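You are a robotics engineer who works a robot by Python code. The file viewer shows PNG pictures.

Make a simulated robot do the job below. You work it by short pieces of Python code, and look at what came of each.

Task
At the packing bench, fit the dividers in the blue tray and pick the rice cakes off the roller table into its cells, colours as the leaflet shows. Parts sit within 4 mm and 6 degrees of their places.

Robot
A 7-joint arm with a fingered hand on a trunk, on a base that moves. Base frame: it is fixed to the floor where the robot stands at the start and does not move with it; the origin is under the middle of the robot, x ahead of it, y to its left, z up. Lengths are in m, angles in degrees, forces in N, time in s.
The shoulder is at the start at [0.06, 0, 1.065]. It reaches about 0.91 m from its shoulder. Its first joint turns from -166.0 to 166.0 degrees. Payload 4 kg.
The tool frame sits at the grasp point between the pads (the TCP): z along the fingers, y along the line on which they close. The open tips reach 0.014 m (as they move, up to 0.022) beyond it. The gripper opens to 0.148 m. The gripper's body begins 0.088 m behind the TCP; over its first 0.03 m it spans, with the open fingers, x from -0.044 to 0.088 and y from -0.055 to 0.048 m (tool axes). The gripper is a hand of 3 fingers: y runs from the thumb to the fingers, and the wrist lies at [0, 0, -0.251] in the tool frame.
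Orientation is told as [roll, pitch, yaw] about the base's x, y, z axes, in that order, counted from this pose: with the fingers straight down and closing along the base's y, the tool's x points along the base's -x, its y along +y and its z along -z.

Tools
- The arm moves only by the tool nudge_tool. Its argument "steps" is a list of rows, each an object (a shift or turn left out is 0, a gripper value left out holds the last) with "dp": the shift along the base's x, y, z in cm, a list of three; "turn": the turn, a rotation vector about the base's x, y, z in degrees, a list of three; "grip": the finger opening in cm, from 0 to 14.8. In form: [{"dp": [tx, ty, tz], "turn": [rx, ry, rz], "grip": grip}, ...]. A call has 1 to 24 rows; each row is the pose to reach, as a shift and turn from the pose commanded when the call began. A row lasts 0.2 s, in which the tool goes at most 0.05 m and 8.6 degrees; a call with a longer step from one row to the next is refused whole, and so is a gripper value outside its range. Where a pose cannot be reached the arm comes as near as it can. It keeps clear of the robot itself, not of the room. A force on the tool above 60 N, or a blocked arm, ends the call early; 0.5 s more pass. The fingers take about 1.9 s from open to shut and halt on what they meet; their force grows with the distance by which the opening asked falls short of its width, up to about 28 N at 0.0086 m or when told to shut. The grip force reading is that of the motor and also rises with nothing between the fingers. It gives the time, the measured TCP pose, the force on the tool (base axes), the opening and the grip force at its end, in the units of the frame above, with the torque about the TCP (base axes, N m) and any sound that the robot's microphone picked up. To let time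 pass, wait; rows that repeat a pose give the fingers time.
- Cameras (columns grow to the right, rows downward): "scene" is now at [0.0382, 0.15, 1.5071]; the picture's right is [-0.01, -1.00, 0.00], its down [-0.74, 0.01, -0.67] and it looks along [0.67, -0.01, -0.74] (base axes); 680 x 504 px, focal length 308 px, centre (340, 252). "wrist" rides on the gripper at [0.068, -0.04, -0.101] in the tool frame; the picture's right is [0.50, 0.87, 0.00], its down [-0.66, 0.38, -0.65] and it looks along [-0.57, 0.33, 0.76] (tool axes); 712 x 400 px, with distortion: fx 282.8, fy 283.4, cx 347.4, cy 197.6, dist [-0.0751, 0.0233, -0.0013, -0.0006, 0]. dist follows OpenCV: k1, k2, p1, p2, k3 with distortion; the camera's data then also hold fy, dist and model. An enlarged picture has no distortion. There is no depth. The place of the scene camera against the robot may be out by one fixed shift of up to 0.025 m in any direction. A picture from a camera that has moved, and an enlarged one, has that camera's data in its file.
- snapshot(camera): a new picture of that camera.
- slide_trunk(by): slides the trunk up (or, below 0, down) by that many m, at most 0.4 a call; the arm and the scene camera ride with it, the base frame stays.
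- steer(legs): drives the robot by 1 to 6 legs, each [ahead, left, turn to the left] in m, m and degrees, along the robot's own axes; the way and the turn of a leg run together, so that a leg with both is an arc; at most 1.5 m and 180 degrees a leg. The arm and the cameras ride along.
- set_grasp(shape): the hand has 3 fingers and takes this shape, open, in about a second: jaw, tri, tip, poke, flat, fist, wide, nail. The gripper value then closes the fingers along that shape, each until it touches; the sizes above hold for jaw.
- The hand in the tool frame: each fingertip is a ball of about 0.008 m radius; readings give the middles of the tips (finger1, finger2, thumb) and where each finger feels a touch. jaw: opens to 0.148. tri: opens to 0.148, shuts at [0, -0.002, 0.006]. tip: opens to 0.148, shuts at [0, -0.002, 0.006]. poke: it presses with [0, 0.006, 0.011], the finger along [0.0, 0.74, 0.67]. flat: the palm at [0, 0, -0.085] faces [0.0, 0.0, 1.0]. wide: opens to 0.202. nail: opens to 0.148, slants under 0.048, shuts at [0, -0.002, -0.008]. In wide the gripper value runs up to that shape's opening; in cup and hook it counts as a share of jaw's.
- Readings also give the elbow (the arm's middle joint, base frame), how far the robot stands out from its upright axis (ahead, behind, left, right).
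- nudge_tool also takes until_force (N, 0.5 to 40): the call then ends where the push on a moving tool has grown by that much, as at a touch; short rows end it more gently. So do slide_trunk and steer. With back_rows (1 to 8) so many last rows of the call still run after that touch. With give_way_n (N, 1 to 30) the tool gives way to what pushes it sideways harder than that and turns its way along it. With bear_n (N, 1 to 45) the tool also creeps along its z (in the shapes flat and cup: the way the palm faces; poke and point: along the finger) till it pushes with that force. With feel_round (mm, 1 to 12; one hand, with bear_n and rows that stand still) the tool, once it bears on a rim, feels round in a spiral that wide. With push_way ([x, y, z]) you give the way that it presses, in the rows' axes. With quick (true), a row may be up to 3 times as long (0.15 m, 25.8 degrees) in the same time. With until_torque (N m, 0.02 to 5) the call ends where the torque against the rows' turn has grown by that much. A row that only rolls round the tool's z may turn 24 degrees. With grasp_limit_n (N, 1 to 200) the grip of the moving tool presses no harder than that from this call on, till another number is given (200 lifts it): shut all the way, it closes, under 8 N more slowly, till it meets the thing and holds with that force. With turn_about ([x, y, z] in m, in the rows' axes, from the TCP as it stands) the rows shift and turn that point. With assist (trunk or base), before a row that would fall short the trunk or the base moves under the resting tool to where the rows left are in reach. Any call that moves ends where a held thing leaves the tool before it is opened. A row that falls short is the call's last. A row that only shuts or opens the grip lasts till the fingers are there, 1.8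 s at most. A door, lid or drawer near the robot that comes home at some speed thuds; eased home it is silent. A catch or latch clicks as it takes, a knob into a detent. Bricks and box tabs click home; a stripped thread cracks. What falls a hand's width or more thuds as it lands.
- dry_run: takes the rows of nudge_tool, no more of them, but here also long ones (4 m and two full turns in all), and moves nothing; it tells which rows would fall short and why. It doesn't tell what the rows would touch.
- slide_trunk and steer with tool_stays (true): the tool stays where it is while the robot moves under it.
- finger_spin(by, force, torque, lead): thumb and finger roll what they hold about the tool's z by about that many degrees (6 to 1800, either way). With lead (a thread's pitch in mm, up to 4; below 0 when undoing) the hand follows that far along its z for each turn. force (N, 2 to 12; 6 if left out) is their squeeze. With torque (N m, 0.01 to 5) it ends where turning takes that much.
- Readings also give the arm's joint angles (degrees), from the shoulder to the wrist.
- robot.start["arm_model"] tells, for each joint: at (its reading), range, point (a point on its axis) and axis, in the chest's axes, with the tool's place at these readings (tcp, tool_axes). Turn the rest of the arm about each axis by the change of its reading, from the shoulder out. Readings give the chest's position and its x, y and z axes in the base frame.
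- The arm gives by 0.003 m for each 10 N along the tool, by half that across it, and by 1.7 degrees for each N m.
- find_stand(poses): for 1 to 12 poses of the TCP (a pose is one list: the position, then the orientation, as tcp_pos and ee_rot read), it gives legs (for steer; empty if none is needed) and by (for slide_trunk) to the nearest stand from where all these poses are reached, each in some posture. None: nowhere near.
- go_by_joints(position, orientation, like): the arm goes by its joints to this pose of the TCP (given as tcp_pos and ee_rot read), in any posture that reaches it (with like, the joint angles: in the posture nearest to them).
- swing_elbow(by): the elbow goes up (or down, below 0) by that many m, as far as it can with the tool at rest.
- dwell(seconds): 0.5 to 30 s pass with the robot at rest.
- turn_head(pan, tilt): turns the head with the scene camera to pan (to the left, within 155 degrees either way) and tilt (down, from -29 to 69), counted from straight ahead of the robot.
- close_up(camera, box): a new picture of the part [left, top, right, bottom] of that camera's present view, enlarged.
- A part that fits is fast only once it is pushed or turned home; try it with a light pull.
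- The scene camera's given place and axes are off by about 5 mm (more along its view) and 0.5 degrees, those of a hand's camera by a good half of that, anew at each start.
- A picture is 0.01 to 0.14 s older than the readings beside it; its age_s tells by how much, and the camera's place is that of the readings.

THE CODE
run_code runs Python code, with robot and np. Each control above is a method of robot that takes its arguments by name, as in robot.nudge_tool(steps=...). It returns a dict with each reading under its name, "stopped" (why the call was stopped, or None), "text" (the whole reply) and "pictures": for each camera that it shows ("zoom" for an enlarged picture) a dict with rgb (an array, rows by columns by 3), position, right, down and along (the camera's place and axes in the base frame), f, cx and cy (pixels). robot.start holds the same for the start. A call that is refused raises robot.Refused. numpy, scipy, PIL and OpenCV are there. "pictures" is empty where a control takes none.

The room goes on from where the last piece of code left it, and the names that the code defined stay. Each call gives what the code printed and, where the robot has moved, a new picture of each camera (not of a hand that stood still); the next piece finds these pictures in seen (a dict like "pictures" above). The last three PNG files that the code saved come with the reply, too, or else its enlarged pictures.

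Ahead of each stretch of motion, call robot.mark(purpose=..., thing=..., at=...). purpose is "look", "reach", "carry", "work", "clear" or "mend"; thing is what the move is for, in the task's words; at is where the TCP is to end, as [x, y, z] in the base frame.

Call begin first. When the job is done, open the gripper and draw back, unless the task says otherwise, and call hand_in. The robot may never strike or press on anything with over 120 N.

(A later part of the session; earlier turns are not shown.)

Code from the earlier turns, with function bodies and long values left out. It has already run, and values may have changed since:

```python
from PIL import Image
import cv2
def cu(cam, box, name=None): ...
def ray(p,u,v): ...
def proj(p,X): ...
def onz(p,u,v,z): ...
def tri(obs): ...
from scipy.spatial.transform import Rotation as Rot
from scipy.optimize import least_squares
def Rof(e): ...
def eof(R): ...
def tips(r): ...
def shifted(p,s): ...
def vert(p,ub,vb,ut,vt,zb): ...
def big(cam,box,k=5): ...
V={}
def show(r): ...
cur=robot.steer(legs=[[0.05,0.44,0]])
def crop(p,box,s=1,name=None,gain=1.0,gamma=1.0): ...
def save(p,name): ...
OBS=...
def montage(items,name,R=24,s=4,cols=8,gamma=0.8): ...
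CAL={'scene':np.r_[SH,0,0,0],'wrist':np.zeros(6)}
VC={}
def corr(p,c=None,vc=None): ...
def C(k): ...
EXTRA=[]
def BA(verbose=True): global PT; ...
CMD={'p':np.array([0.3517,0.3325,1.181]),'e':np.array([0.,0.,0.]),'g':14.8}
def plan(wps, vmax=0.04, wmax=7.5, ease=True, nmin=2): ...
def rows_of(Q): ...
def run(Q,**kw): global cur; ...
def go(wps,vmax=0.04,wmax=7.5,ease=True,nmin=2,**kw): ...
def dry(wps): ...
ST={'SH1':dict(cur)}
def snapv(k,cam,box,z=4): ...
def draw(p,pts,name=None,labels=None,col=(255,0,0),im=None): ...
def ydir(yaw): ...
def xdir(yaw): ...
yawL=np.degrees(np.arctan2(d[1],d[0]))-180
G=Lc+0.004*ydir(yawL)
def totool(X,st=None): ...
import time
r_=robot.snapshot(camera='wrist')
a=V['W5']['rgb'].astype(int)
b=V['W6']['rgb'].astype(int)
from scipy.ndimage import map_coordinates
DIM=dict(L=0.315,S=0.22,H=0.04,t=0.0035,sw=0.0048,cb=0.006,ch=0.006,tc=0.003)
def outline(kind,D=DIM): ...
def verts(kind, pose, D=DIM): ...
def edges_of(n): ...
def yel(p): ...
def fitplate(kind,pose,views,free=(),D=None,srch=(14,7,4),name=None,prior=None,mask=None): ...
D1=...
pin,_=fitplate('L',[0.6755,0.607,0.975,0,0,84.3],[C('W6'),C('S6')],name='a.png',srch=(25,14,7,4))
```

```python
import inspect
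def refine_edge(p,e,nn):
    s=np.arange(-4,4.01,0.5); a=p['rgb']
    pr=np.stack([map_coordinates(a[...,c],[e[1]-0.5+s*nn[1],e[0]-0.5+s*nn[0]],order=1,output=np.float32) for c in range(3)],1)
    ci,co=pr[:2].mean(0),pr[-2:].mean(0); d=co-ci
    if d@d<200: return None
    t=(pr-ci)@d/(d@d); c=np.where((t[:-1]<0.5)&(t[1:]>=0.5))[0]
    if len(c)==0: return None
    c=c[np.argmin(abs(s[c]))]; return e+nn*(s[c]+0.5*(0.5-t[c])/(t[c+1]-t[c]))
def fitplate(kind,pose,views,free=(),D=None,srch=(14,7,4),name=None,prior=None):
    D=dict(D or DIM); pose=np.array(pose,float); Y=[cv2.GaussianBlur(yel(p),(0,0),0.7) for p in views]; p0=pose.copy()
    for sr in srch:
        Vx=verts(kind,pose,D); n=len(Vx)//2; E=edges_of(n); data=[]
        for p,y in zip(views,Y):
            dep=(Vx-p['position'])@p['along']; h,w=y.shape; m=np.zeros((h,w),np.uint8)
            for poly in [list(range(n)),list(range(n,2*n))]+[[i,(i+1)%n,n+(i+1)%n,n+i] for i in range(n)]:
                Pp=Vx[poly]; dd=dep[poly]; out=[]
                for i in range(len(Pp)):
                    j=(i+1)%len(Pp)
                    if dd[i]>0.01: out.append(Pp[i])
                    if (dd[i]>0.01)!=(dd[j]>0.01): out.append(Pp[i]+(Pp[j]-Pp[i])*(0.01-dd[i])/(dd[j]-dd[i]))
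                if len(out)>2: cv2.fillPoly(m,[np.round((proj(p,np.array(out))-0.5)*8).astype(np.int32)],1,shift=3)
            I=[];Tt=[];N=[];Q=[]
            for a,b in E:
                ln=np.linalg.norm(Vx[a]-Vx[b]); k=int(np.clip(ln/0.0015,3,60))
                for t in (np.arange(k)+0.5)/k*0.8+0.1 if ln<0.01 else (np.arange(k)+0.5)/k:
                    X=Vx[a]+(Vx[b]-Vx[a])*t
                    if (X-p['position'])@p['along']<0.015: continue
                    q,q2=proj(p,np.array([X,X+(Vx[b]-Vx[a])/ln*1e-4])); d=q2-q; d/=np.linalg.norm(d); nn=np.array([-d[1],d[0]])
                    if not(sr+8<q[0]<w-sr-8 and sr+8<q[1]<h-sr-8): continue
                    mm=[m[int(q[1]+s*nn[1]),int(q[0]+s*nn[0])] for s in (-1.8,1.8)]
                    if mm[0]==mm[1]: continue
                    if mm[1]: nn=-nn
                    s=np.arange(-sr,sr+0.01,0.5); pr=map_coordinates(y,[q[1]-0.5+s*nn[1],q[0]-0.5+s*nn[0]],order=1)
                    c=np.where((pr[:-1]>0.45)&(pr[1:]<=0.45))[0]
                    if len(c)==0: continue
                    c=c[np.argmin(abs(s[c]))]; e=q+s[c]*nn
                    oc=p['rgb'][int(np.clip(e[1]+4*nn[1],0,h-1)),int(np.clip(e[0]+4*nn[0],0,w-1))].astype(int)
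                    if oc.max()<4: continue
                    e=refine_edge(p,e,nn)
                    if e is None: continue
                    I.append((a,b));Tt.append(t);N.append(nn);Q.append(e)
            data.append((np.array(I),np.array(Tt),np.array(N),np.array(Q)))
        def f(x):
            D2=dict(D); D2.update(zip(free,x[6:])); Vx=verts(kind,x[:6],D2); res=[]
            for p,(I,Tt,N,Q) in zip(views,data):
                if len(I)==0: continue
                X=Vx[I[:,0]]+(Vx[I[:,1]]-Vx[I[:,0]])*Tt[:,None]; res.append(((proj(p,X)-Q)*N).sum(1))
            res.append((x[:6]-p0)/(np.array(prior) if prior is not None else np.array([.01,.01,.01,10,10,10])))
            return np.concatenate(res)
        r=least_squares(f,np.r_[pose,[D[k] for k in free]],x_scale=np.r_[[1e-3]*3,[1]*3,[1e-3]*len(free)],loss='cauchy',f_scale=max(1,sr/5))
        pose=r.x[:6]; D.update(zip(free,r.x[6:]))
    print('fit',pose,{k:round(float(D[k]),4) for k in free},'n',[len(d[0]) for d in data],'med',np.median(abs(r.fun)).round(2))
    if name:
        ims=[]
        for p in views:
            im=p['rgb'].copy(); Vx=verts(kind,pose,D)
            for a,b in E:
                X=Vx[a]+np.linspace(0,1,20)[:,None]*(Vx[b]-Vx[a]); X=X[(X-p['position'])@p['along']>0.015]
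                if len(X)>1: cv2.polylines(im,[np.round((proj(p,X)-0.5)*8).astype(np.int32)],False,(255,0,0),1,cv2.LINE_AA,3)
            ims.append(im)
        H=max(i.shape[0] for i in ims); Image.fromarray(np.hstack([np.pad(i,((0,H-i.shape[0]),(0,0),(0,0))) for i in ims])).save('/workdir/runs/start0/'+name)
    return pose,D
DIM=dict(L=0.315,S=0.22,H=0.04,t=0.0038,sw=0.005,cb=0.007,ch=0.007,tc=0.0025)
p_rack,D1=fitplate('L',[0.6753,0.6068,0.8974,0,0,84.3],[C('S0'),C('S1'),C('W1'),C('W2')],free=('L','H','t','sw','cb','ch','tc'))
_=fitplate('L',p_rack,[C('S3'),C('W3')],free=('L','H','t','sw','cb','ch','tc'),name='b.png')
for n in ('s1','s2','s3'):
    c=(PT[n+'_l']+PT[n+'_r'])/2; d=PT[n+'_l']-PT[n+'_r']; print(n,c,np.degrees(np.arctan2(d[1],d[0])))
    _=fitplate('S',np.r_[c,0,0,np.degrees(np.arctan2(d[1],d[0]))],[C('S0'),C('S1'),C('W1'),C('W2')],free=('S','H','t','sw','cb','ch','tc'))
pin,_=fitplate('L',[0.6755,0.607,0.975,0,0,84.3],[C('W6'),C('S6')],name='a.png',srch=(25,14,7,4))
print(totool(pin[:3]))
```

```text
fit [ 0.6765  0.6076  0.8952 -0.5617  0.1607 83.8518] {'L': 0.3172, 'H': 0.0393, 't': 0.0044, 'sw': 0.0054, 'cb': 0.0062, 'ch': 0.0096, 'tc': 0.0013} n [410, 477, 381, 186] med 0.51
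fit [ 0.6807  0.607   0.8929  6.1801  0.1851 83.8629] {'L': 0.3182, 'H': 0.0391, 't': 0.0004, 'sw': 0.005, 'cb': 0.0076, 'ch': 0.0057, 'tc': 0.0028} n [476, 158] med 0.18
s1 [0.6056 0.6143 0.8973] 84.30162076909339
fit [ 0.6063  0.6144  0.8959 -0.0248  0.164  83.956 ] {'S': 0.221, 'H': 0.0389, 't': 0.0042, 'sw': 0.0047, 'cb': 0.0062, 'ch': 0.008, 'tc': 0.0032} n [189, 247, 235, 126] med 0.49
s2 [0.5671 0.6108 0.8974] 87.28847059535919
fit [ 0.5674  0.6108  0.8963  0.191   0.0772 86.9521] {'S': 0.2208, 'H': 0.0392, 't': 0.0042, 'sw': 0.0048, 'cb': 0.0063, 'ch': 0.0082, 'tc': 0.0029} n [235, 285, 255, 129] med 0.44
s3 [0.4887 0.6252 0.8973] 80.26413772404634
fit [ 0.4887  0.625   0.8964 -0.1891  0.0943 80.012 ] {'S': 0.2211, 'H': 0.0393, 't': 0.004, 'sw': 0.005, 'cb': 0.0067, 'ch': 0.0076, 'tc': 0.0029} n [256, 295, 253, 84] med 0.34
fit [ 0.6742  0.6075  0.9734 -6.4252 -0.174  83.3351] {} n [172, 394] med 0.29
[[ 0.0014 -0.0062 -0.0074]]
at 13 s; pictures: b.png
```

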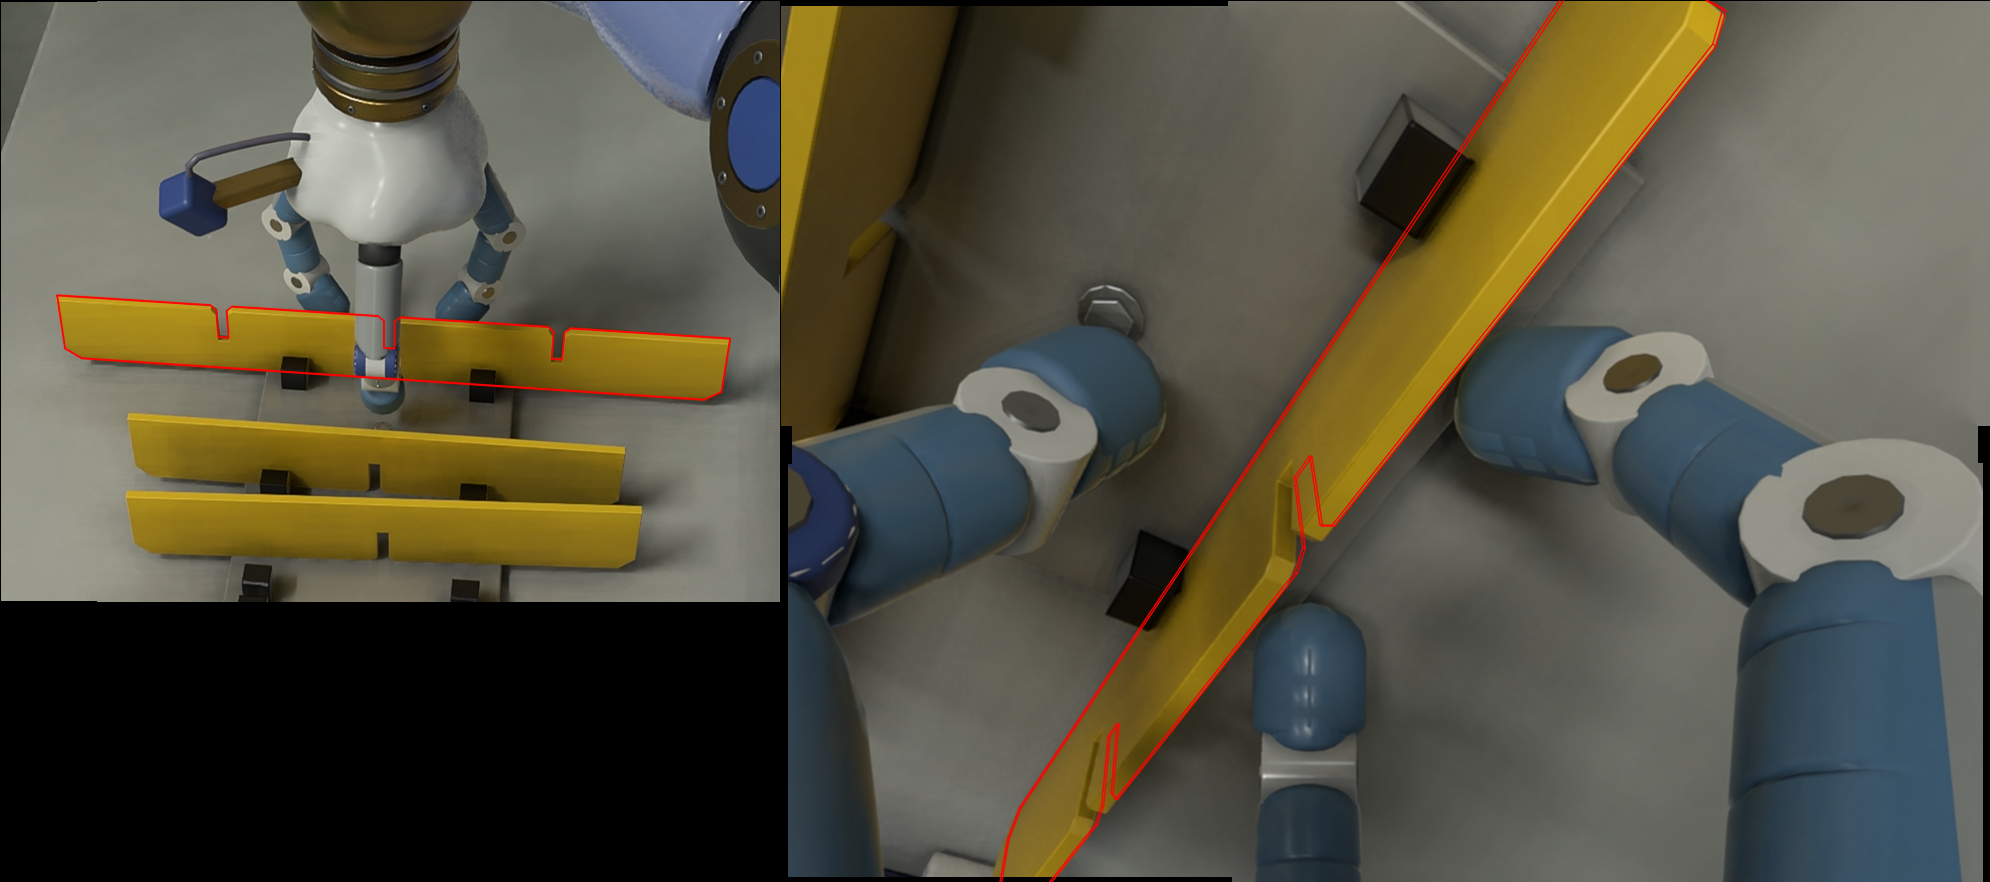

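```python
DIM=dict(L=0.317,S=0.221,H=0.0393,t=0.004,sw=0.005,cb=0.0065,ch=0.008,tc=0.003)
snapv('S6b','scene',[465,230,590,345],6)
TR=np.array([0.5422,0.2490,-6.0])
def T2W(a,b,z,tr=None):
    tr=TR if tr is None else tr; c,s=np.cos(np.radians(tr[2])),np.sin(np.radians(tr[2]))
    return np.array([tr[0]+c*a-s*b,tr[1]+s*a+c*b,z])
def W2T(X,tr=None):
    tr=TR if tr is None else tr; c,s=np.cos(np.radians(tr[2])),np.sin(np.radians(tr[2])); d=np.array(X)[:2]-tr[:2]
    return np.array([c*d[0]+s*d[1],-s*d[0]+c*d[1],X[2]])
GP={'F1':(0.111,0.08),'F2':(0.111,0),'F3':(0.111,-0.08),'N1':(-0.111,0.08),'N2':(-0.111,0),'N3':(-0.111,-0.08),'GL':(0,0.159),'GR':(0,-0.159)}
def mont2(items,name,R=30,s=5,cols=6):
    T=[]
    for lab,p,u,v in items:
        u=int(round(u));v=int(round(v))
        M=np.array([[s,0,-(u-R)*s+0.5*(s-1)],[0,s,-(v-R)*s+0.5*(s-1)]],float)
        im=cv2.warpAffine(p['rgb'],M,(2*R*s,2*R*s),flags=cv2.INTER_CUBIC).astype(np.float32)
        hi=np.percentile(im.max(2),98); im=(255*np.clip(im/max(hi,1),0,1)**0.6).astype(np.uint8).copy(); c=R*s
        for k in range(-R,R+1,10):
            cv2.line(im,(c+k*s,2*c-8),(c+k*s,2*c),(255,255,0),1); cv2.line(im,(0,c+k*s),(8,c+k*s),(255,255,0),1)
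        cv2.circle(im,(c,c),1,(255,0,0),-1)
        cv2.putText(im,f'{lab} {u},{v}',(10,14),0,0.5,(255,255,255),1); T.append(im)
    while len(T)%cols: T.append(T[0]*0)
    Image.fromarray(np.vstack([np.hstack(T[i:i+cols]) for i in range(0,len(T),cols)])).save(name)
it=[]
for g,v in [('GL','S0'),('GL','W0'),('GL','W1'),('GR','S0'),('GR','S6b'),('N1','W2'),('N2','W2'),('N3','W2'),('F1','W2'),('F1','S0'),('F2','S0'),('F3','S0'),('F1','W1'),('F2','W1'),('F1','W0'),('F2','W0'),('F3','W0'),('F2','S1')]:
    it.append((g+' '+v,V[v],*proj(C(v),T2W(*GP[g],0.896))[0]))
mont2(it,'a.png')
```

```text
at 13 s; pictures: a.png
```

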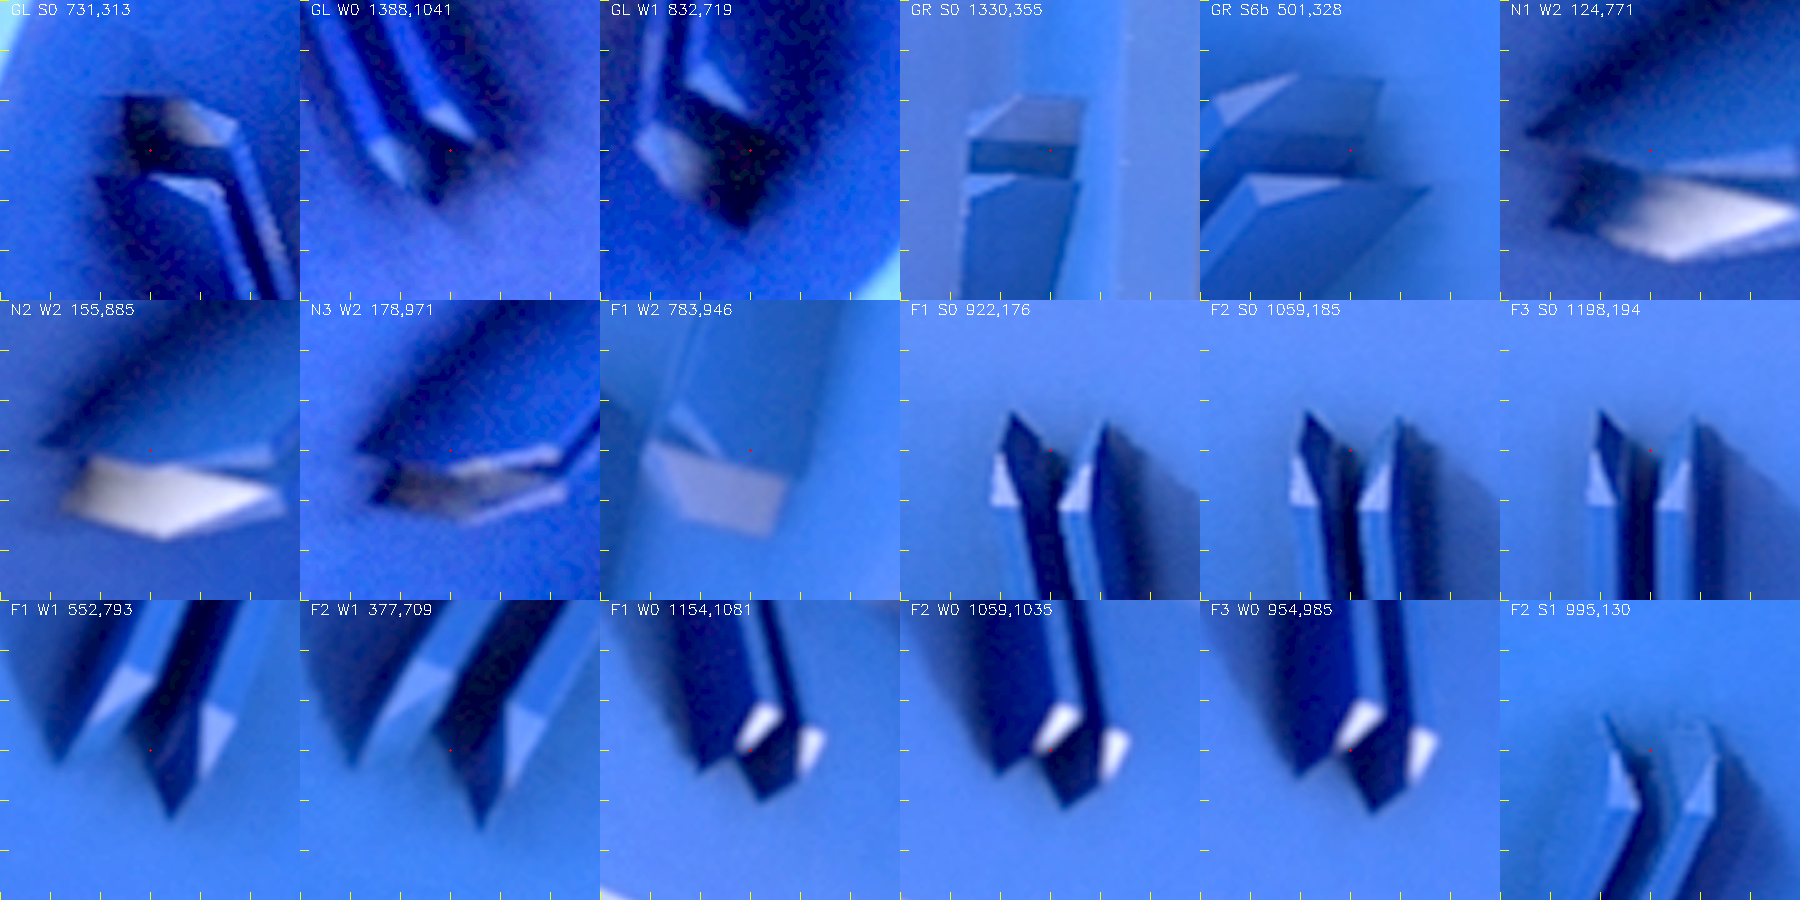

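```python
OBS.pop('gF1a',None);OBS.pop('gF2a',None);OBS.pop('gF3a',None);OBS.pop('Lslot2',None)
tops=['L_l','L_r','s1_l','s1_r','s2_l','s2_r','s3_l','s3_r']
TM=np.array([0.5422,0.2490,-6.0,0.113,0.161,0.08,0.00525,0.899])
def gpt(tm,g,side):
    A,B,pit,hs,z=tm[3:8]
    if g[0] in 'FN': return T2W(A*(1 if g[0]=='F' else -1),pit*(2-int(g[1]))+side*hs,z,tm)
    return T2W(side*hs,B*(1 if g=='GL' else -1),z,tm)
MOBS=[('S0','F1',1,914.4,168),('S0','F1',-1,933.2,170),('S0','F2',1,1050.4,176.8),('S0','F2',-1,1068.6,178.2),('S0','F3',1,1188.2,185.8),('S0','F3',-1,1206.8,187),
('W1','F1',1,556,807.2),('W1','F1',-1,533.4,796.6),('W1','F2',1,383.2,725.2),('W1','F2',-1,357.4,712.8),
('W0','F1',1,1156.2,1091.6),('W0','F1',-1,1143.8,1085.8),('W0','F2',1,1061.8,1047),('W0','F2',-1,1048.6,1040.6),('W0','F3',1,958.2,998),('W0','F3',-1,943.6,990.6),
('S1','F2',1,986,122.4),('S1','F2',-1,1005.4,124.2),('W2','F1',-1,787.4,963.4),
('S0','GL',1,725.4,302.2),('S0','GL',-1,719.6,318.2),('W1','GL',1,831,735),('W0','GL',1,1385.2,1052.4),
('S0','GR',1,1337.2,345),('S0','GR',-1,1336.2,361.2),('S6b','GR',1,507.8,314),('S6b','GR',-1,517.4,335),
('W2','N1',1,99,767.8),('W2','N1',-1,104,786),('W2','N2',1,132.4,883.4),('W2','N2',-1,137.4,896.6),('W2','N3',1,159,971.2),('W2','N3',-1,161.6,981.4)]
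def BA(verbose=True):
    global PT,TM,TR
    names=[n for n in OBS if len(OBS[n])>1]; views=sorted({v for n in names for v in OBS[n]}|{m[0] for m in MOBS})
    X0=[tri([(C(v),*uv) for v,uv in OBS[n].items()])[0] for n in names]
    x0=np.r_[CAL['scene'],CAL['wrist'],np.concatenate([VC.get(v,np.zeros(6)) for v in views]),np.ravel(X0),TM]
    nv=len(views); nt=len(TM)
    def f(x,det=False):
        cs={'scene':x[:6],'wrist':x[6:12]}; vc=x[12:12+6*nv].reshape(-1,6); X=x[12+6*nv:-nt].reshape(-1,3); tm=x[-nt:]
        res=[];D={}
        for j,v in enumerate(views):
            p=corr(V[v],cs[V[v]['cam']],vc[j]); idx=[i for i,n in enumerate(names) if v in OBS[n]]
            if idx:
                e=proj(p,X[idx])-np.array([OBS[names[i]][v] for i in idx]); res.append(e.ravel()/1.5)
                for i,ee in zip(idx,e): D[(names[i],v)]=ee
            mo=[m for m in MOBS if m[0]==v]
            if mo:
                e=proj(p,np.array([gpt(tm,m[1],m[2]) for m in mo]))-np.array([m[3:5] for m in mo]); res.append(e.ravel()/1.3)
                for m,ee in zip(mo,e): D[m[:3]]=ee
        res+= [x[:3]/0.015,x[3:6]/np.radians(0.5),x[6:9]/0.002,x[9:12]/np.radians(0.3),(vc[:,:3]/0.0005).ravel(),(vc[:,3:]/np.radians(0.1)).ravel()]
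        P=dict(zip(names,X))
        for g in EXTRA: res.append(np.atleast_1d(g(P,cs)))
        return (D,P) if det else np.concatenate(res)
    xs=np.full(len(x0),0.001); xs[-nt+2]=0.1
    r=least_squares(f,x0,x_scale=xs,loss='soft_l1',f_scale=2)
    CAL['scene']=r.x[:6];CAL['wrist']=r.x[6:12]; TM=r.x[-nt:]; TR=TM[:3]
    for j,v in enumerate(views): VC[v]=r.x[12+6*j:18+6*j]
    D,PT=f(r.x,True)
    sd=np.sqrt(np.diag(np.linalg.inv(r.jac.T@r.jac)))
    print('scene',CAL['scene'][:3],np.degrees(CAL['scene'][3:]),'wrist',CAL['wrist'][:3],np.degrees(CAL['wrist'][3:]),'rms',np.sqrt(np.mean([e@e for e in D.values()])))
    print('big',{k:np.round(e,1) for k,e in D.items() if np.linalg.norm(e)>2.8}); print('tray',TM,sd[-nt:])
    if verbose:
        for i,n in enumerate(names): print(n,PT[n],sd[12+6*nv+3*i:15+6*nv+3*i])
# ends of the plates, read as the middle of the top face
for n,pp in dict(s1=83.95,s2=86.95,s3=80.0).items(): pass
OBS['s3_r']['W6']=None; OBS['s3_r'].pop('W6')
OBS['s1_r']['W6']=(68,589); OBS['rkb']['W6']=(392,228); OBS['rkb']['W2']=(972,224); OBS['rkb']['W1']=(1095,926.5)
OBS['rkb']['W4']=(328,322); OBS['rkb']['W5']=(335,298)
BA()
pin,_=fitplate('L',pin,[C('W6'),C('S6')],name='a.png',srch=(14,7,4)); print(totool(pin[:3]))
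```

```text
scene [-0.0118  0.0104  0.0109] [ 0.0071 -0.1438  0.1901] wrist [-0.0005 -0.0002  0.0001] [-0.1399  0.3114 -0.2542] rms 0.8412556739307787
big {}
tray [ 0.5428  0.2486 -6.0643  0.1148  0.1626  0.0793  0.0054  0.8991] [0.0008 0.0007 0.1486 0.0003 0.0004 0.0003 0.0001 0.0022]
L_l [0.692  0.7631 0.8977] [0.0016 0.0015 0.0022]
L_r [0.6601 0.4497 0.8979] [0.0009 0.0009 0.0022]
s1_l [0.6176 0.7236 0.8978] [0.0015 0.0014 0.0022]
s1_r [0.5953 0.5044 0.8976] [0.0009 0.0009 0.0022]
s2_l [0.5733 0.7203 0.8977] [0.0014 0.0014 0.0022]
s2_r [0.5628 0.5005 0.8977] [0.0011 0.001  0.0022]
s3_l [0.5083 0.7336 0.8976] [0.0014 0.0014 0.0022]
s3_r [0.471  0.5162 0.8976] [0.001  0.001  0.0022]
bNL [0.4374 0.4321 0.8658] [0.001  0.0009 0.0022]
bNR [0.4018 0.0914 0.8657] [0.001  0.001  0.0022]
pl_l [0.4492 0.6905 0.8568] [0.0015 0.0015 0.0025]
pl_r [0.4365 0.5715 0.8567] [0.0013 0.0012 0.0025]
lab_tl [0.4228 0.3215 0.9196] [0.0011 0.0009 0.0025]
lab_tr [0.4182 0.2718 0.9183] [0.0011 0.0009 0.0026]
rb1 [0.3663 0.0155 0.8723] [0.0013 0.0011 0.0027]
rb2 [ 0.3495 -0.1447  0.8722] [0.0015 0.0011 0.0031]
w2a [ 0.4587 -0.158   0.9218] [0.0019 0.0011 0.003 ]
w2b [ 0.4568 -0.2117  0.922 ] [0.0021 0.0012 0.0033]
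w2c [ 0.3726 -0.2083  0.9202] [0.0018 0.0013 0.0034]
w2d [ 0.3744 -0.1551  0.9193] [0.0016 0.0011 0.003 ]
g1a [ 0.4798 -0.0859  0.9219] [0.0017 0.001  0.0028]
g1b [ 0.4742 -0.139   0.9213] [0.0019 0.001  0.003 ]
g1c [ 0.3896 -0.1284  0.9214] [0.0016 0.0011 0.0029]
g1d [ 0.3955 -0.0758  0.9212] [0.0015 0.001  0.0027]
bFL [0.6835 0.4058 0.8657] [0.0009 0.001  0.0022]
rkb [0.6416 0.6096 0.8594] [0.001  0.001  0.0024]
fit [ 0.6737  0.6076  0.9749 -6.7378 -0.2385 83.4081] {} n [159, 390] med 0.18
[[ 0.0015 -0.0067 -0.0089]]
at 13 s; pictures: none, as the robot has not moved
```

```python
def outline(kind,D=DIM):
    H,sw,cb,ch,tc=D['H'],D['sw']/2,D['cb'],D['ch'],D['tc']; h=D[kind]/2
    if kind=='L':
        o=[(-h,0)]
        for c in (-0.0793,0,0.0793): o+=[(c-sw-tc,0),(c-sw,-tc),(c-sw,-H/2),(c+sw,-H/2),(c+sw,-tc),(c+sw+tc,0)]
        o+=[(h,0),(h,-H+ch),(h-cb,-H),(-h+cb,-H),(-h,-H+ch)]
    else:
        o=[(-h,0),(h,0),(h,-H+ch),(h-cb,-H),(sw+tc,-H),(sw,-H+tc),(sw,-H/2),(-sw,-H/2),(-sw,-H+tc),(-sw-tc,-H),(-h+cb,-H),(-h,-H+ch)]
    return np.array(o)
pin,_=fitplate('L',pin,[C('W6'),C('S6')],name='a.png',srch=(7,4))
def target(pin,pgoal,p=None,e=None):
    # commanded TCP pose that brings the held part from pin to pgoal
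    p=CMD['p'] if p is None else p; e=CMD['e'] if e is None else e
    dR=Rot.from_euler('xyz',pgoal[3:6],degrees=True)*Rot.from_euler('xyz',pin[3:6],degrees=True).inv()
    P=np.array(pgoal[:3])+dR.apply(p-pin[:3]); E=(dR*Rot.from_euler('xyz',e,degrees=True)).as_euler('xyz',degrees=True)
    E[2]+=360*np.round((e[2]+(pgoal[5]-pin[5])-E[2])/360)
    return P,E
goal=np.r_[TR[0],TR[1],0.948,0,0,90+TR[2]]
P,E=target(pin,goal); print(P,E)
wp=[([0.655,0.53,0.975],CMD['e']*0.8+E*0.2,0),([P[0]+0.008,P[1]+0.025,0.972],E,0),([P[0],P[1],0.958],E,0),(P,E,0)]
robot.mark(purpose='carry',thing='long divider',at=[float(P[0]),float(P[1]),0.886])
go(wp,vmax=0.03); print(cur['fingertips'],cur.get('touch'))
snapv('W7','wrist',[100,0,560,400],3)
snapv('S7','scene',[400,200,590,345],6); save(V['S7'],'b.png')
```

```text
fit [ 0.6736  0.6072  0.9749 -6.7395 -0.2503 83.4173] {} n [162, 395] med 0.17
[0.5472 0.2479 0.9375] [ -6.7426  -0.1451 -95.1589]
t 17.0 tcp [0.549, 0.2473, 0.9368] [-6.7, -0.5, -95.3] err mm [ 1.8 -0.6 -0.7] F [0.0, -0.2, 0.2] T [0.03, -0.01, -0.01] w 0.0001 gf 13.9
[[0.005, 0.0031, 0.0059], [-0.0061, 0.003, 0.0049], [-0.0002, -0.0053, 0.0064]] [None, None, [0.0001, -0.0058, 0.0067]]
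at 17 s; pictures: scene, wrist, b.png
```

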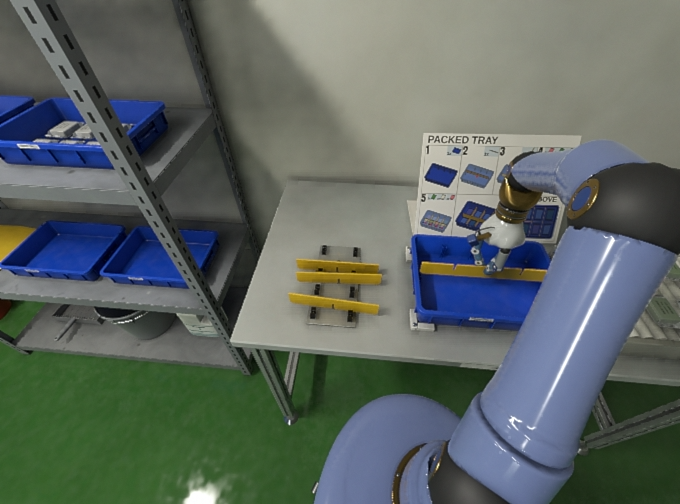

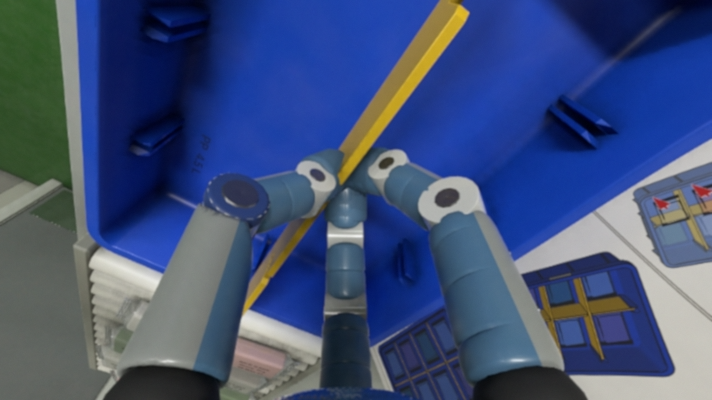

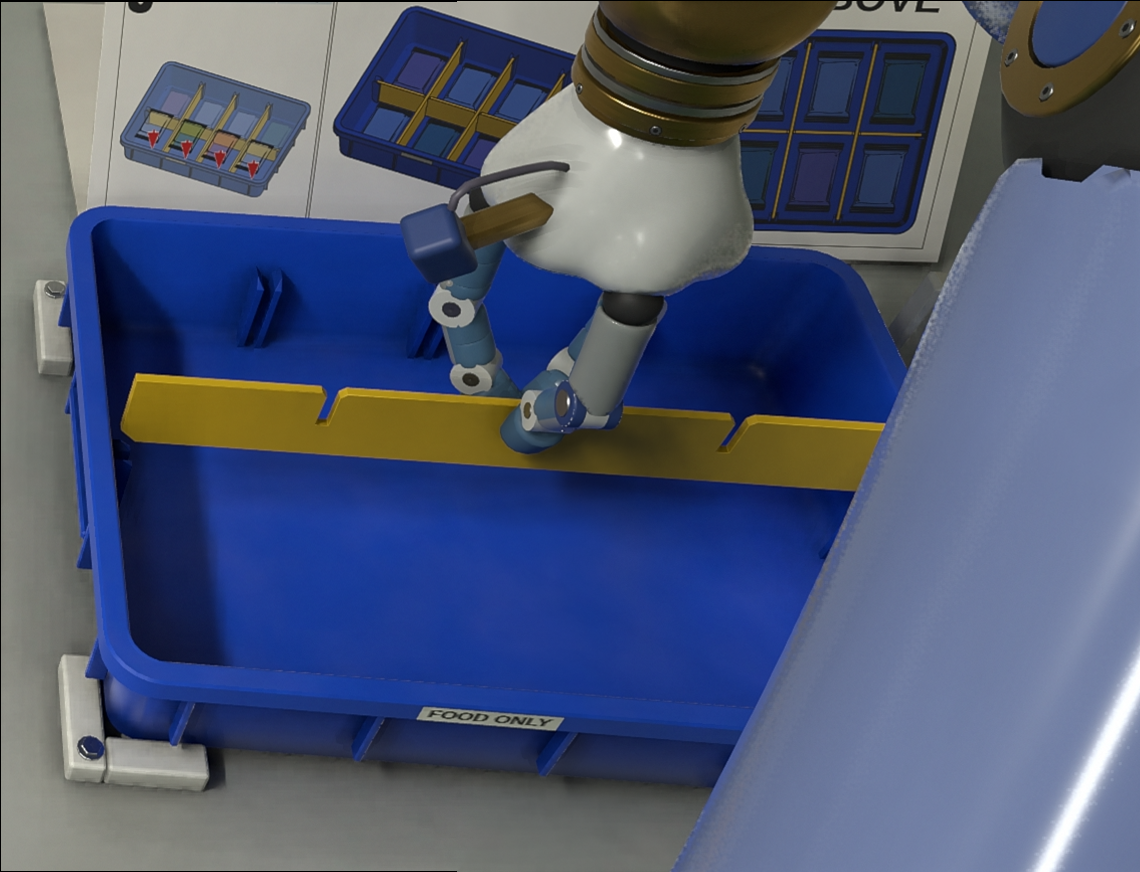

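```python
snapv('W7','wrist',[100,0,660,400],3)
pin2,_=fitplate('L',goal,[C('W7'),C('S7')],name='b.png',srch=(14,7,4))
print('in tray',W2T(pin2[:3]),pin2[5]-90-TR[2],'in tool',totool(pin2[:3]))
it=[]
for g,v in [('N2','W7'),('N3','W7'),('F1','W7'),('F3','W7'),('GL','S7'),('F1','S7')]:
    q=dict(V[v]); im=q['rgb'].copy(); uv=proj(C(v),np.array([gpt(TM,g,1),gpt(TM,g,-1)])); print(g,v,uv.ravel())
    it.append((g+' '+v,q,*uv.mean(0)))
mont2(it,'a.png',R=50,s=5,cols=3)
```

```text
fit [ 0.5405  0.2501  0.9495 -1.2322  0.2027 83.8955] {} n [133, 306] med 0.23
in tray [-0.0024  0.0013  0.9495] -0.0402576801891632 in tool [[ 0.0019 -0.0102 -0.0116]]
N2 W7 [162.0329  32.667  155.9306 105.3749]
N3 W7 [127.6351 442.5108 124.2833 482.4461]
F1 W7 [1673.2371  428.0941 1603.0583  477.688 ]
F3 W7 [1025.5455  885.8045  999.3752  904.2985]
GL S7 [103.59   438.5309 105.4706 458.6334]
F1 S7 [256.266  266.0479 280.1446 267.5863]
at 17 s; pictures: a.png
```

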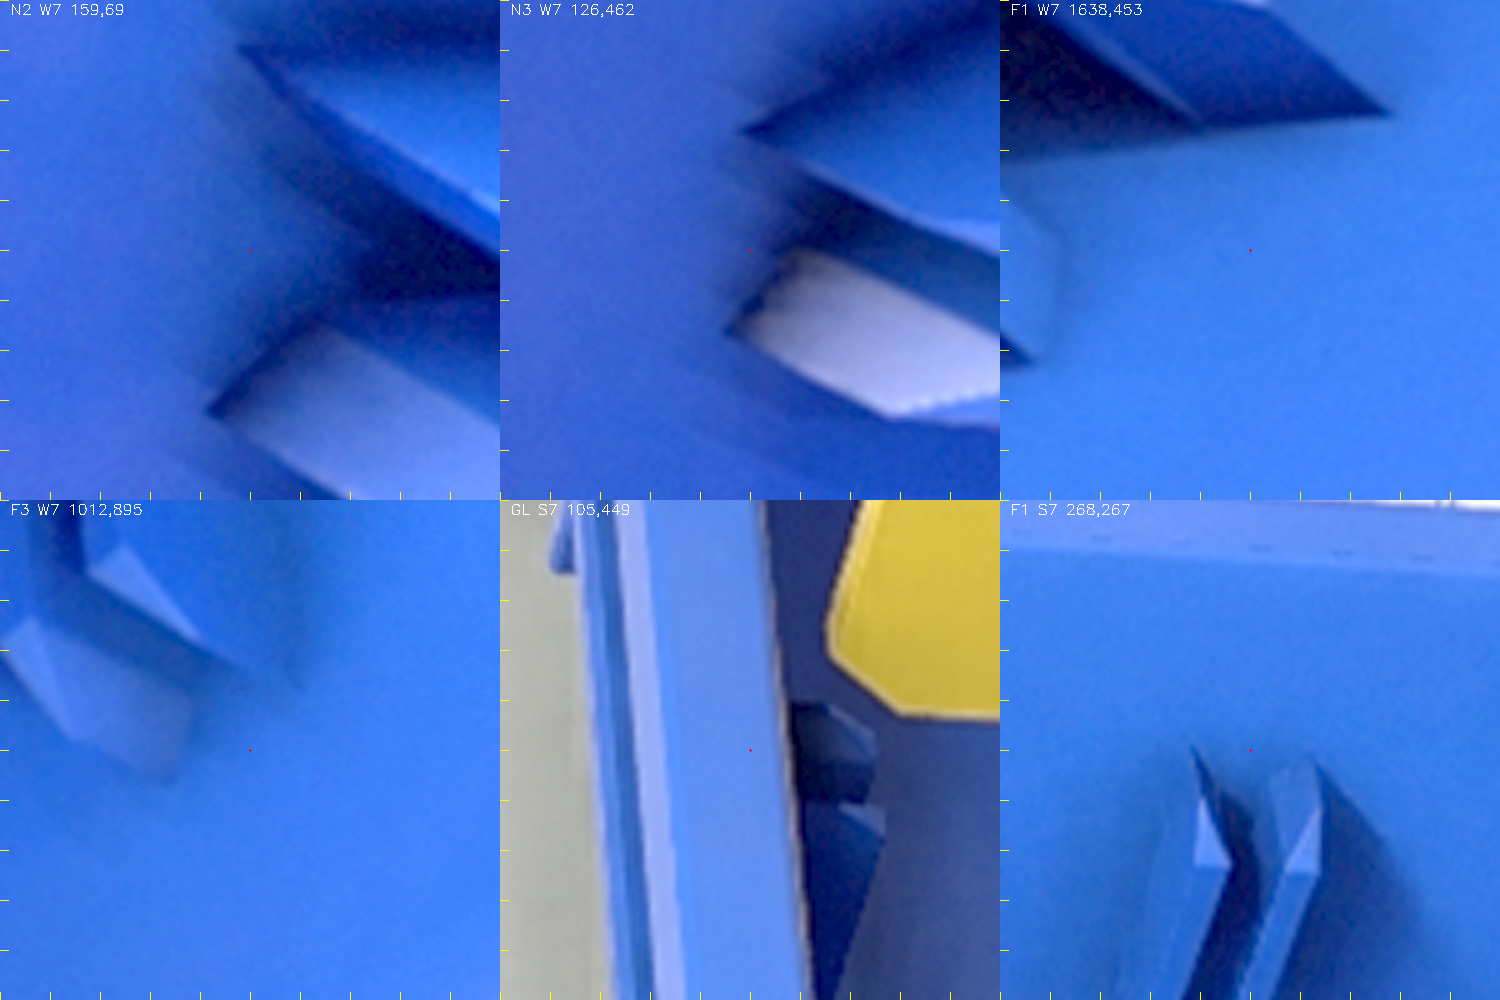

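```python
MOBS+=[('W7','N2',1,156.2,28.2),('W7','N2',-1,150,101.2),('W7','N3',1,123.8,438.2),('W7','N3',-1,120.8,478.2),('W7','F1',1,1667.2,426),('W7','F1',-1,1596,475.8),('W7','F3',1,1022.6,882.8),('W7','F3',-1,996,902.2),('S7','F1',1,256.4,265.8),('S7','F1',-1,280,268.4)]
BA(False); print(VC['W7'],VC['W6'])
pin2,_=fitplate('L',pin2,[C('W7'),C('S7')],name='b.png',srch=(14,7,4))
print('in tray',W2T(pin2[:3]),pin2[5]-90-TR[2],'in tool',totool(pin2[:3]))
def relto(pA,wA,wB):
    # camera pA re-expressed as if the wrist camera had been at wB instead of wA
    A=np.c_[wA['right'],wA['down'],wA['along']];B=np.c_[wB['right'],wB['down'],wB['along']];R=B@A.T
    q=dict(pA); q['position']=wB['position']+R@(pA['position']-wA['position'])
    for k in('right','down','along'): q[k]=R@pA[k]
    return q
pin3,_=fitplate('L',pin2,[C('W7'),C('S7'),relto(C('S6'),C('W6'),C('W7'))],srch=(10,7,4))
print('in tray',W2T(pin3[:3]),pin3[5]-90-TR[2],'in tool',totool(pin3[:3]))
for k in('W6','W7'):
    print(k,totool(V[k]['position'],ST[k]),totool(C(k)['position'],ST[k]))
```

```text
scene [-0.0123  0.0109  0.0111] [ 0.0257 -0.1225  0.2282] wrist [ 0.0002 -0.0001 -0.0003] [-0.1359  0.2594 -0.2113] rms 0.8236706966104266
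big {}
tray [ 0.5425  0.2488 -6.1324  0.115   0.1626  0.0792  0.0055  0.8991] [0.0006 0.0006 0.1098 0.0003 0.0004 0.0002 0.0001 0.002 ]
[ 0.0002 -0.      0.0001 -0.0007  0.      0.0005] [ 0.0003 -0.0004  0.0002 -0.0014 -0.0005  0.0006]
fit [ 0.5416  0.2495  0.9481 -0.9748  0.1958 83.8658] {} n [143, 307] med 0.19
in tray [-0.001   0.0006  0.9481] -0.0017127074871465808 in tool [[ 0.0014 -0.0088 -0.0104]]
fit [ 0.5418  0.2496  0.9475 -0.248  -0.4748 84.0271] {} n [137, 303, 394] med 0.53
in tray [-0.0008  0.0007  0.9475] 0.15954693891397387 in tool [[ 0.0015 -0.0086 -0.0097]]
W6 [[ 0.0695 -0.04   -0.1004]] [[ 0.0695 -0.0397 -0.1008]]
W7 [[ 0.0696 -0.0414 -0.1013]] [[ 0.0699 -0.0412 -0.1016]]
at 17 s; pictures: none, as the robot has not moved
```

View /workdir/runs/start0/b.png

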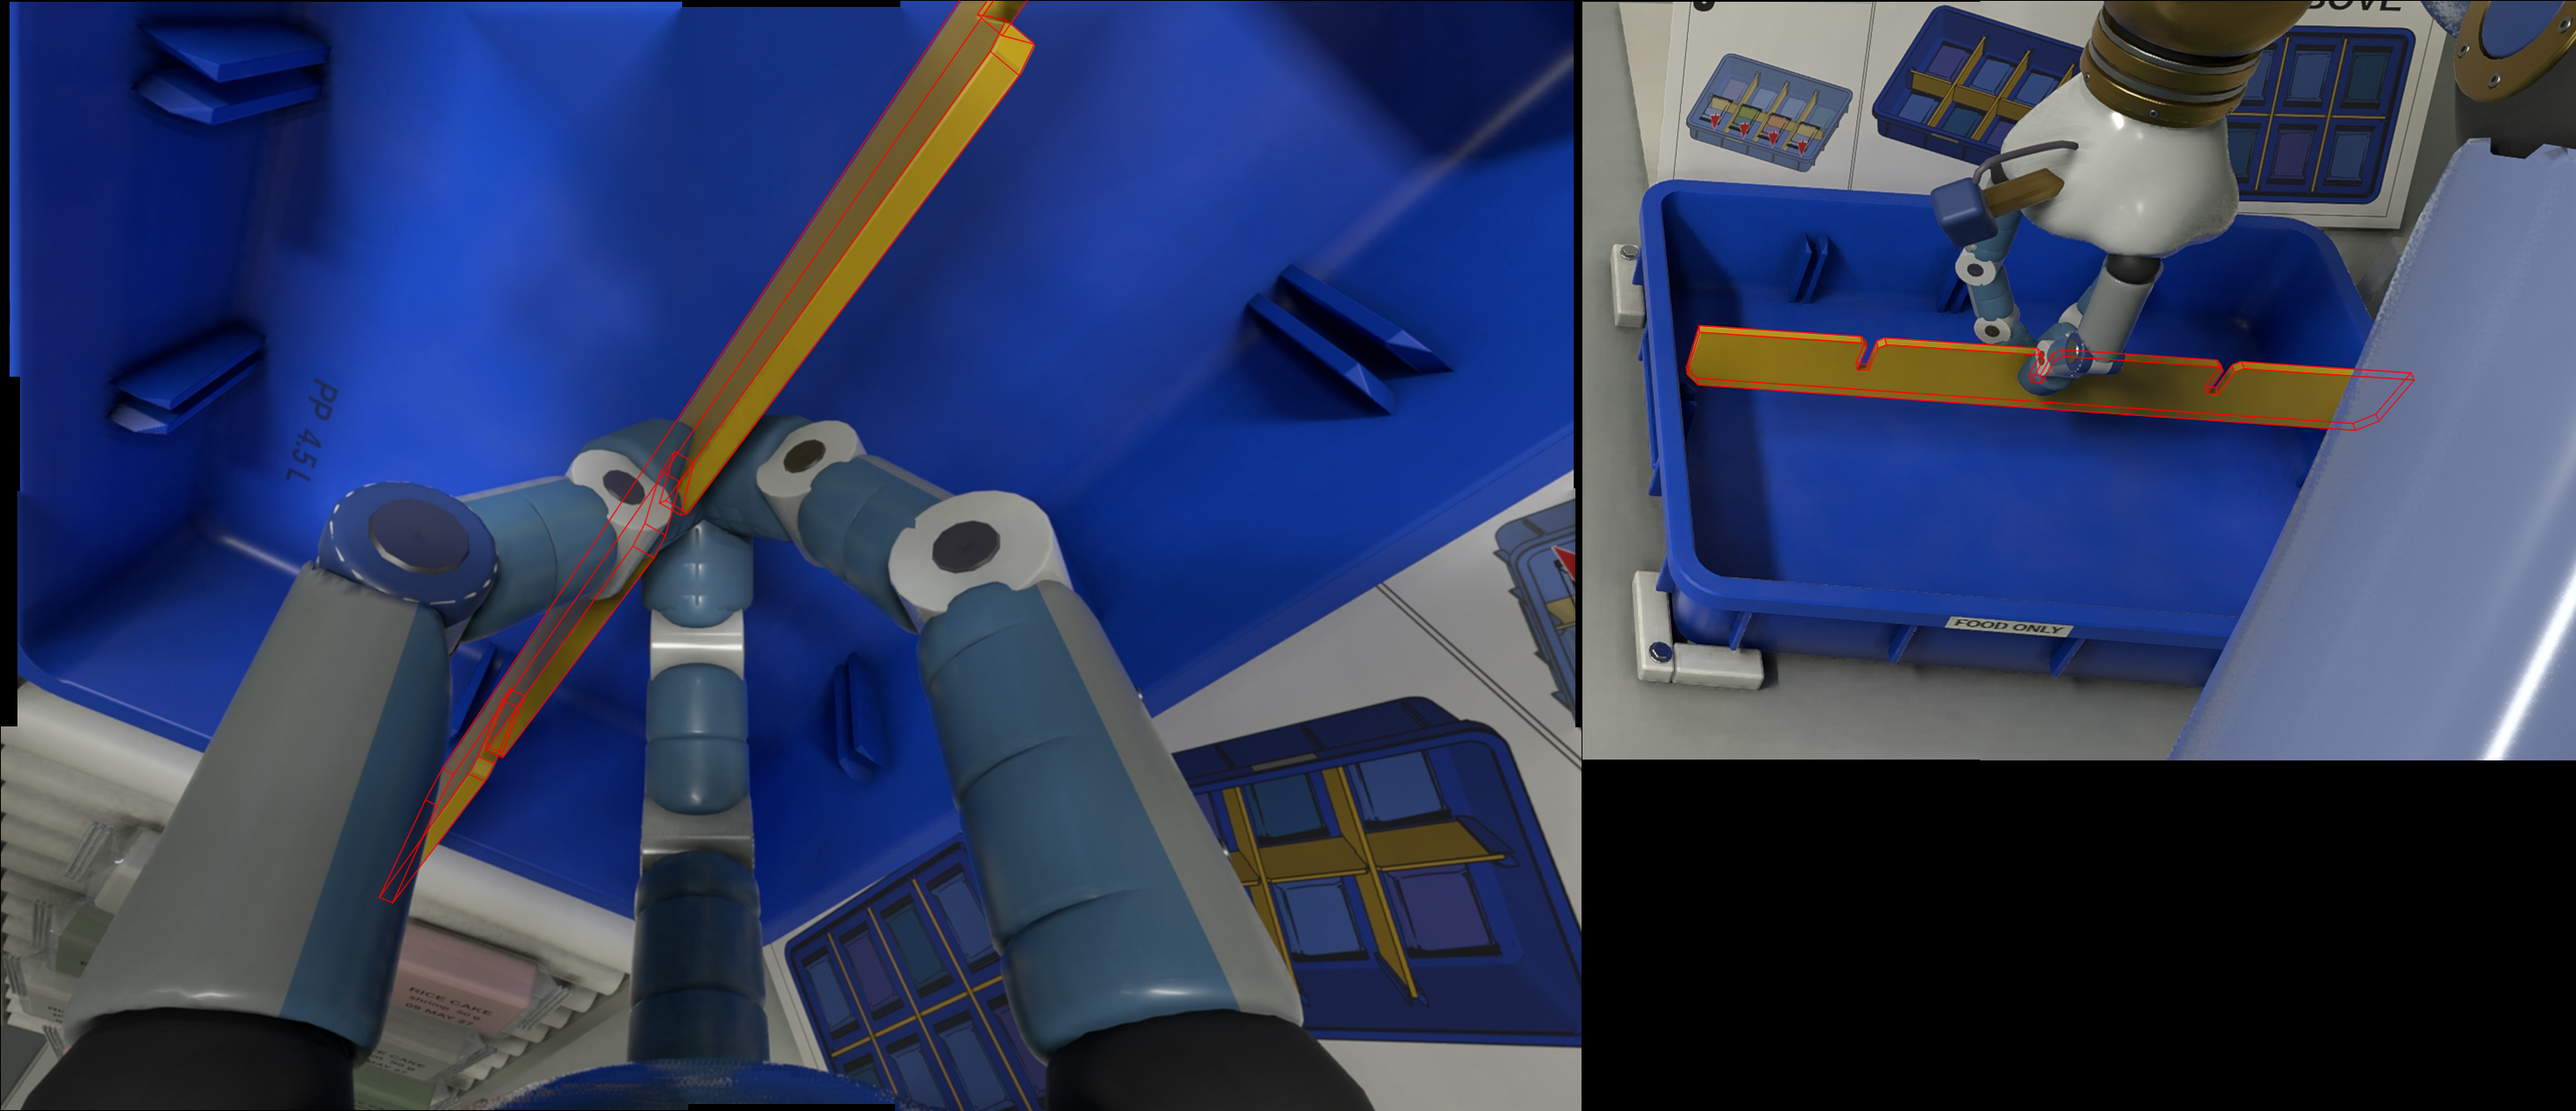

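```python
P0=CMD['p'].copy(); E0=CMD['e'].copy()
P1=P0+np.array([0.0005,-0.0006,0])
robot.mark(purpose='carry',thing='long divider',at=(P1+[0,0,-0.054]).tolist())
Q=[np.r_[P1+[0,0,-d],E0,0] for d in (0.004,0.009,0.014,0.02,0.03,0.04,0.046,0.05,0.053,0.0555)]
run(Q,until_force=3.5); print(cur['fingertips'],cur.get('touch'))
snapv('W8','wrist',[100,0,660,400],3)
snapv('S8','scene',[400,200,590,345],6)
pp,_=fitplate('L',np.r_[TR[0],TR[1],pin2[2]+cur['tcp_pos'][2]-P0[2],0,0,90+TR[2]],[C('W8'),C('S8')],srch=(20,10,4))
print(W2T(pp[:3])); save(V['S8'],'a.png')
```

```text
STOPPED stopped in row 10: the force on the tool changed by as much as was asked; the commanded pose now lies on the row's line, as far along as the tool got
t 20.1 tcp [0.5482, 0.2471, 0.8855] [-6.7, -0.4, -95.4] err mm [0. 0. 0.] F [-0.7, 0.2, 1.5] T [0.0, 0.03, -0.01] w 0.0001 gf 14.2
[[0.005, 0.0031, 0.0059], [-0.0061, 0.003, 0.0049], [-0.0002, -0.0053, 0.0064]] [None, None, [-0.0007, -0.0063, 0.0079]]
fit [ 0.5418  0.2486  0.8952 -1.1853 -0.0212 83.9654] {} n [131, 272] med 0.15
[-0.0007 -0.0003  0.8952]
at 20 s; pictures: scene, wrist, a.png
```

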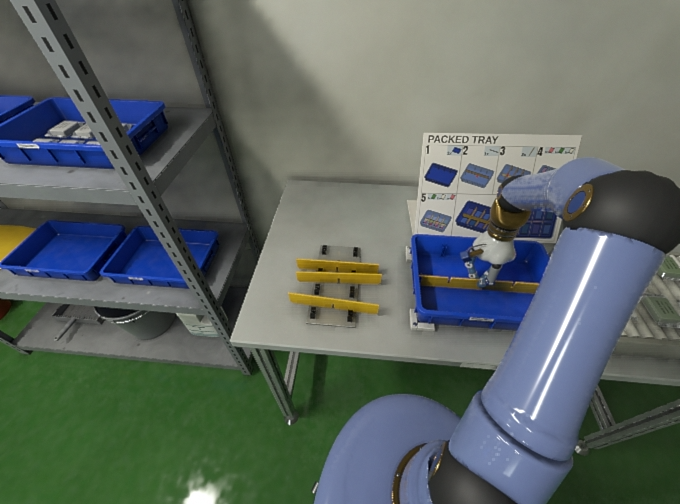

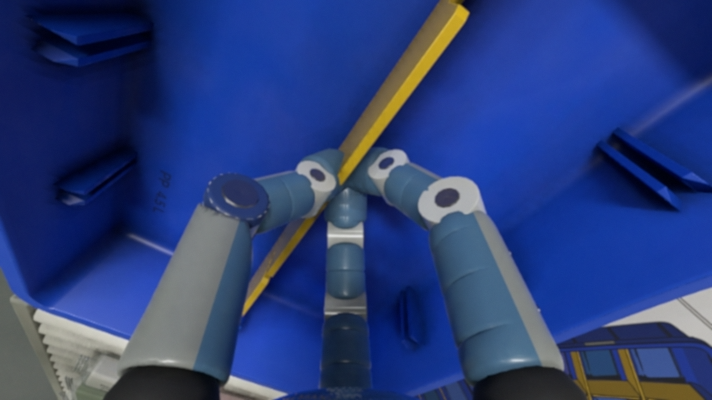

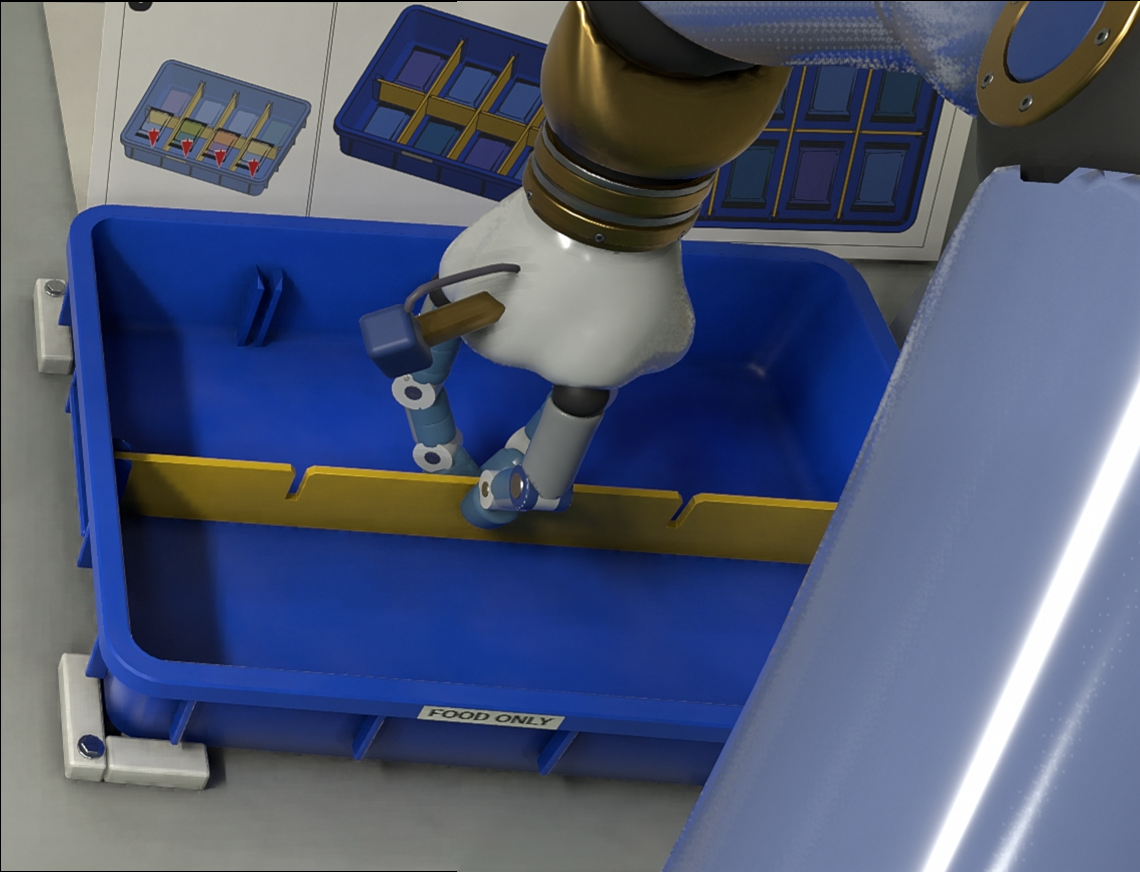

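```python
robot.mark(purpose='clear',thing='long divider',at=(CMD['p']+[0,0,0.06]).tolist())
run([np.r_[CMD['p'],CMD['e'],3.5]]); print(cur['fingertips'],cur.get('touch'))
snapv('W9','wrist',[100,0,660,400],3)
snapv('S9','scene',[400,200,590,345],6)
pp,_=fitplate('L',pp,[C('W9'),C('S9')],srch=(20,10,4))
print(W2T(pp[:3])); save(V['S9'],'a.png')
```

```text
t 21.4 tcp [0.5481, 0.247, 0.8853] [-6.7, -0.4, -95.4] err mm [-0.1 -0.1 -0.2] F [0.7, -0.1, 0.4] T [0.0, -0.01, 0.02] w 0.035 gf 0.1
[[0.022, 0.0116, 0.0057], [-0.022, 0.0114, 0.0059], [0.0002, -0.0263, 0.0061]] None
fit [ 0.5403  0.2487  0.8952  0.3829  0.0204 83.9524] {} n [166, 297] med 0.17
[-0.0022 -0.0004  0.8952]
at 21 s; pictures: scene, wrist, a.png
```

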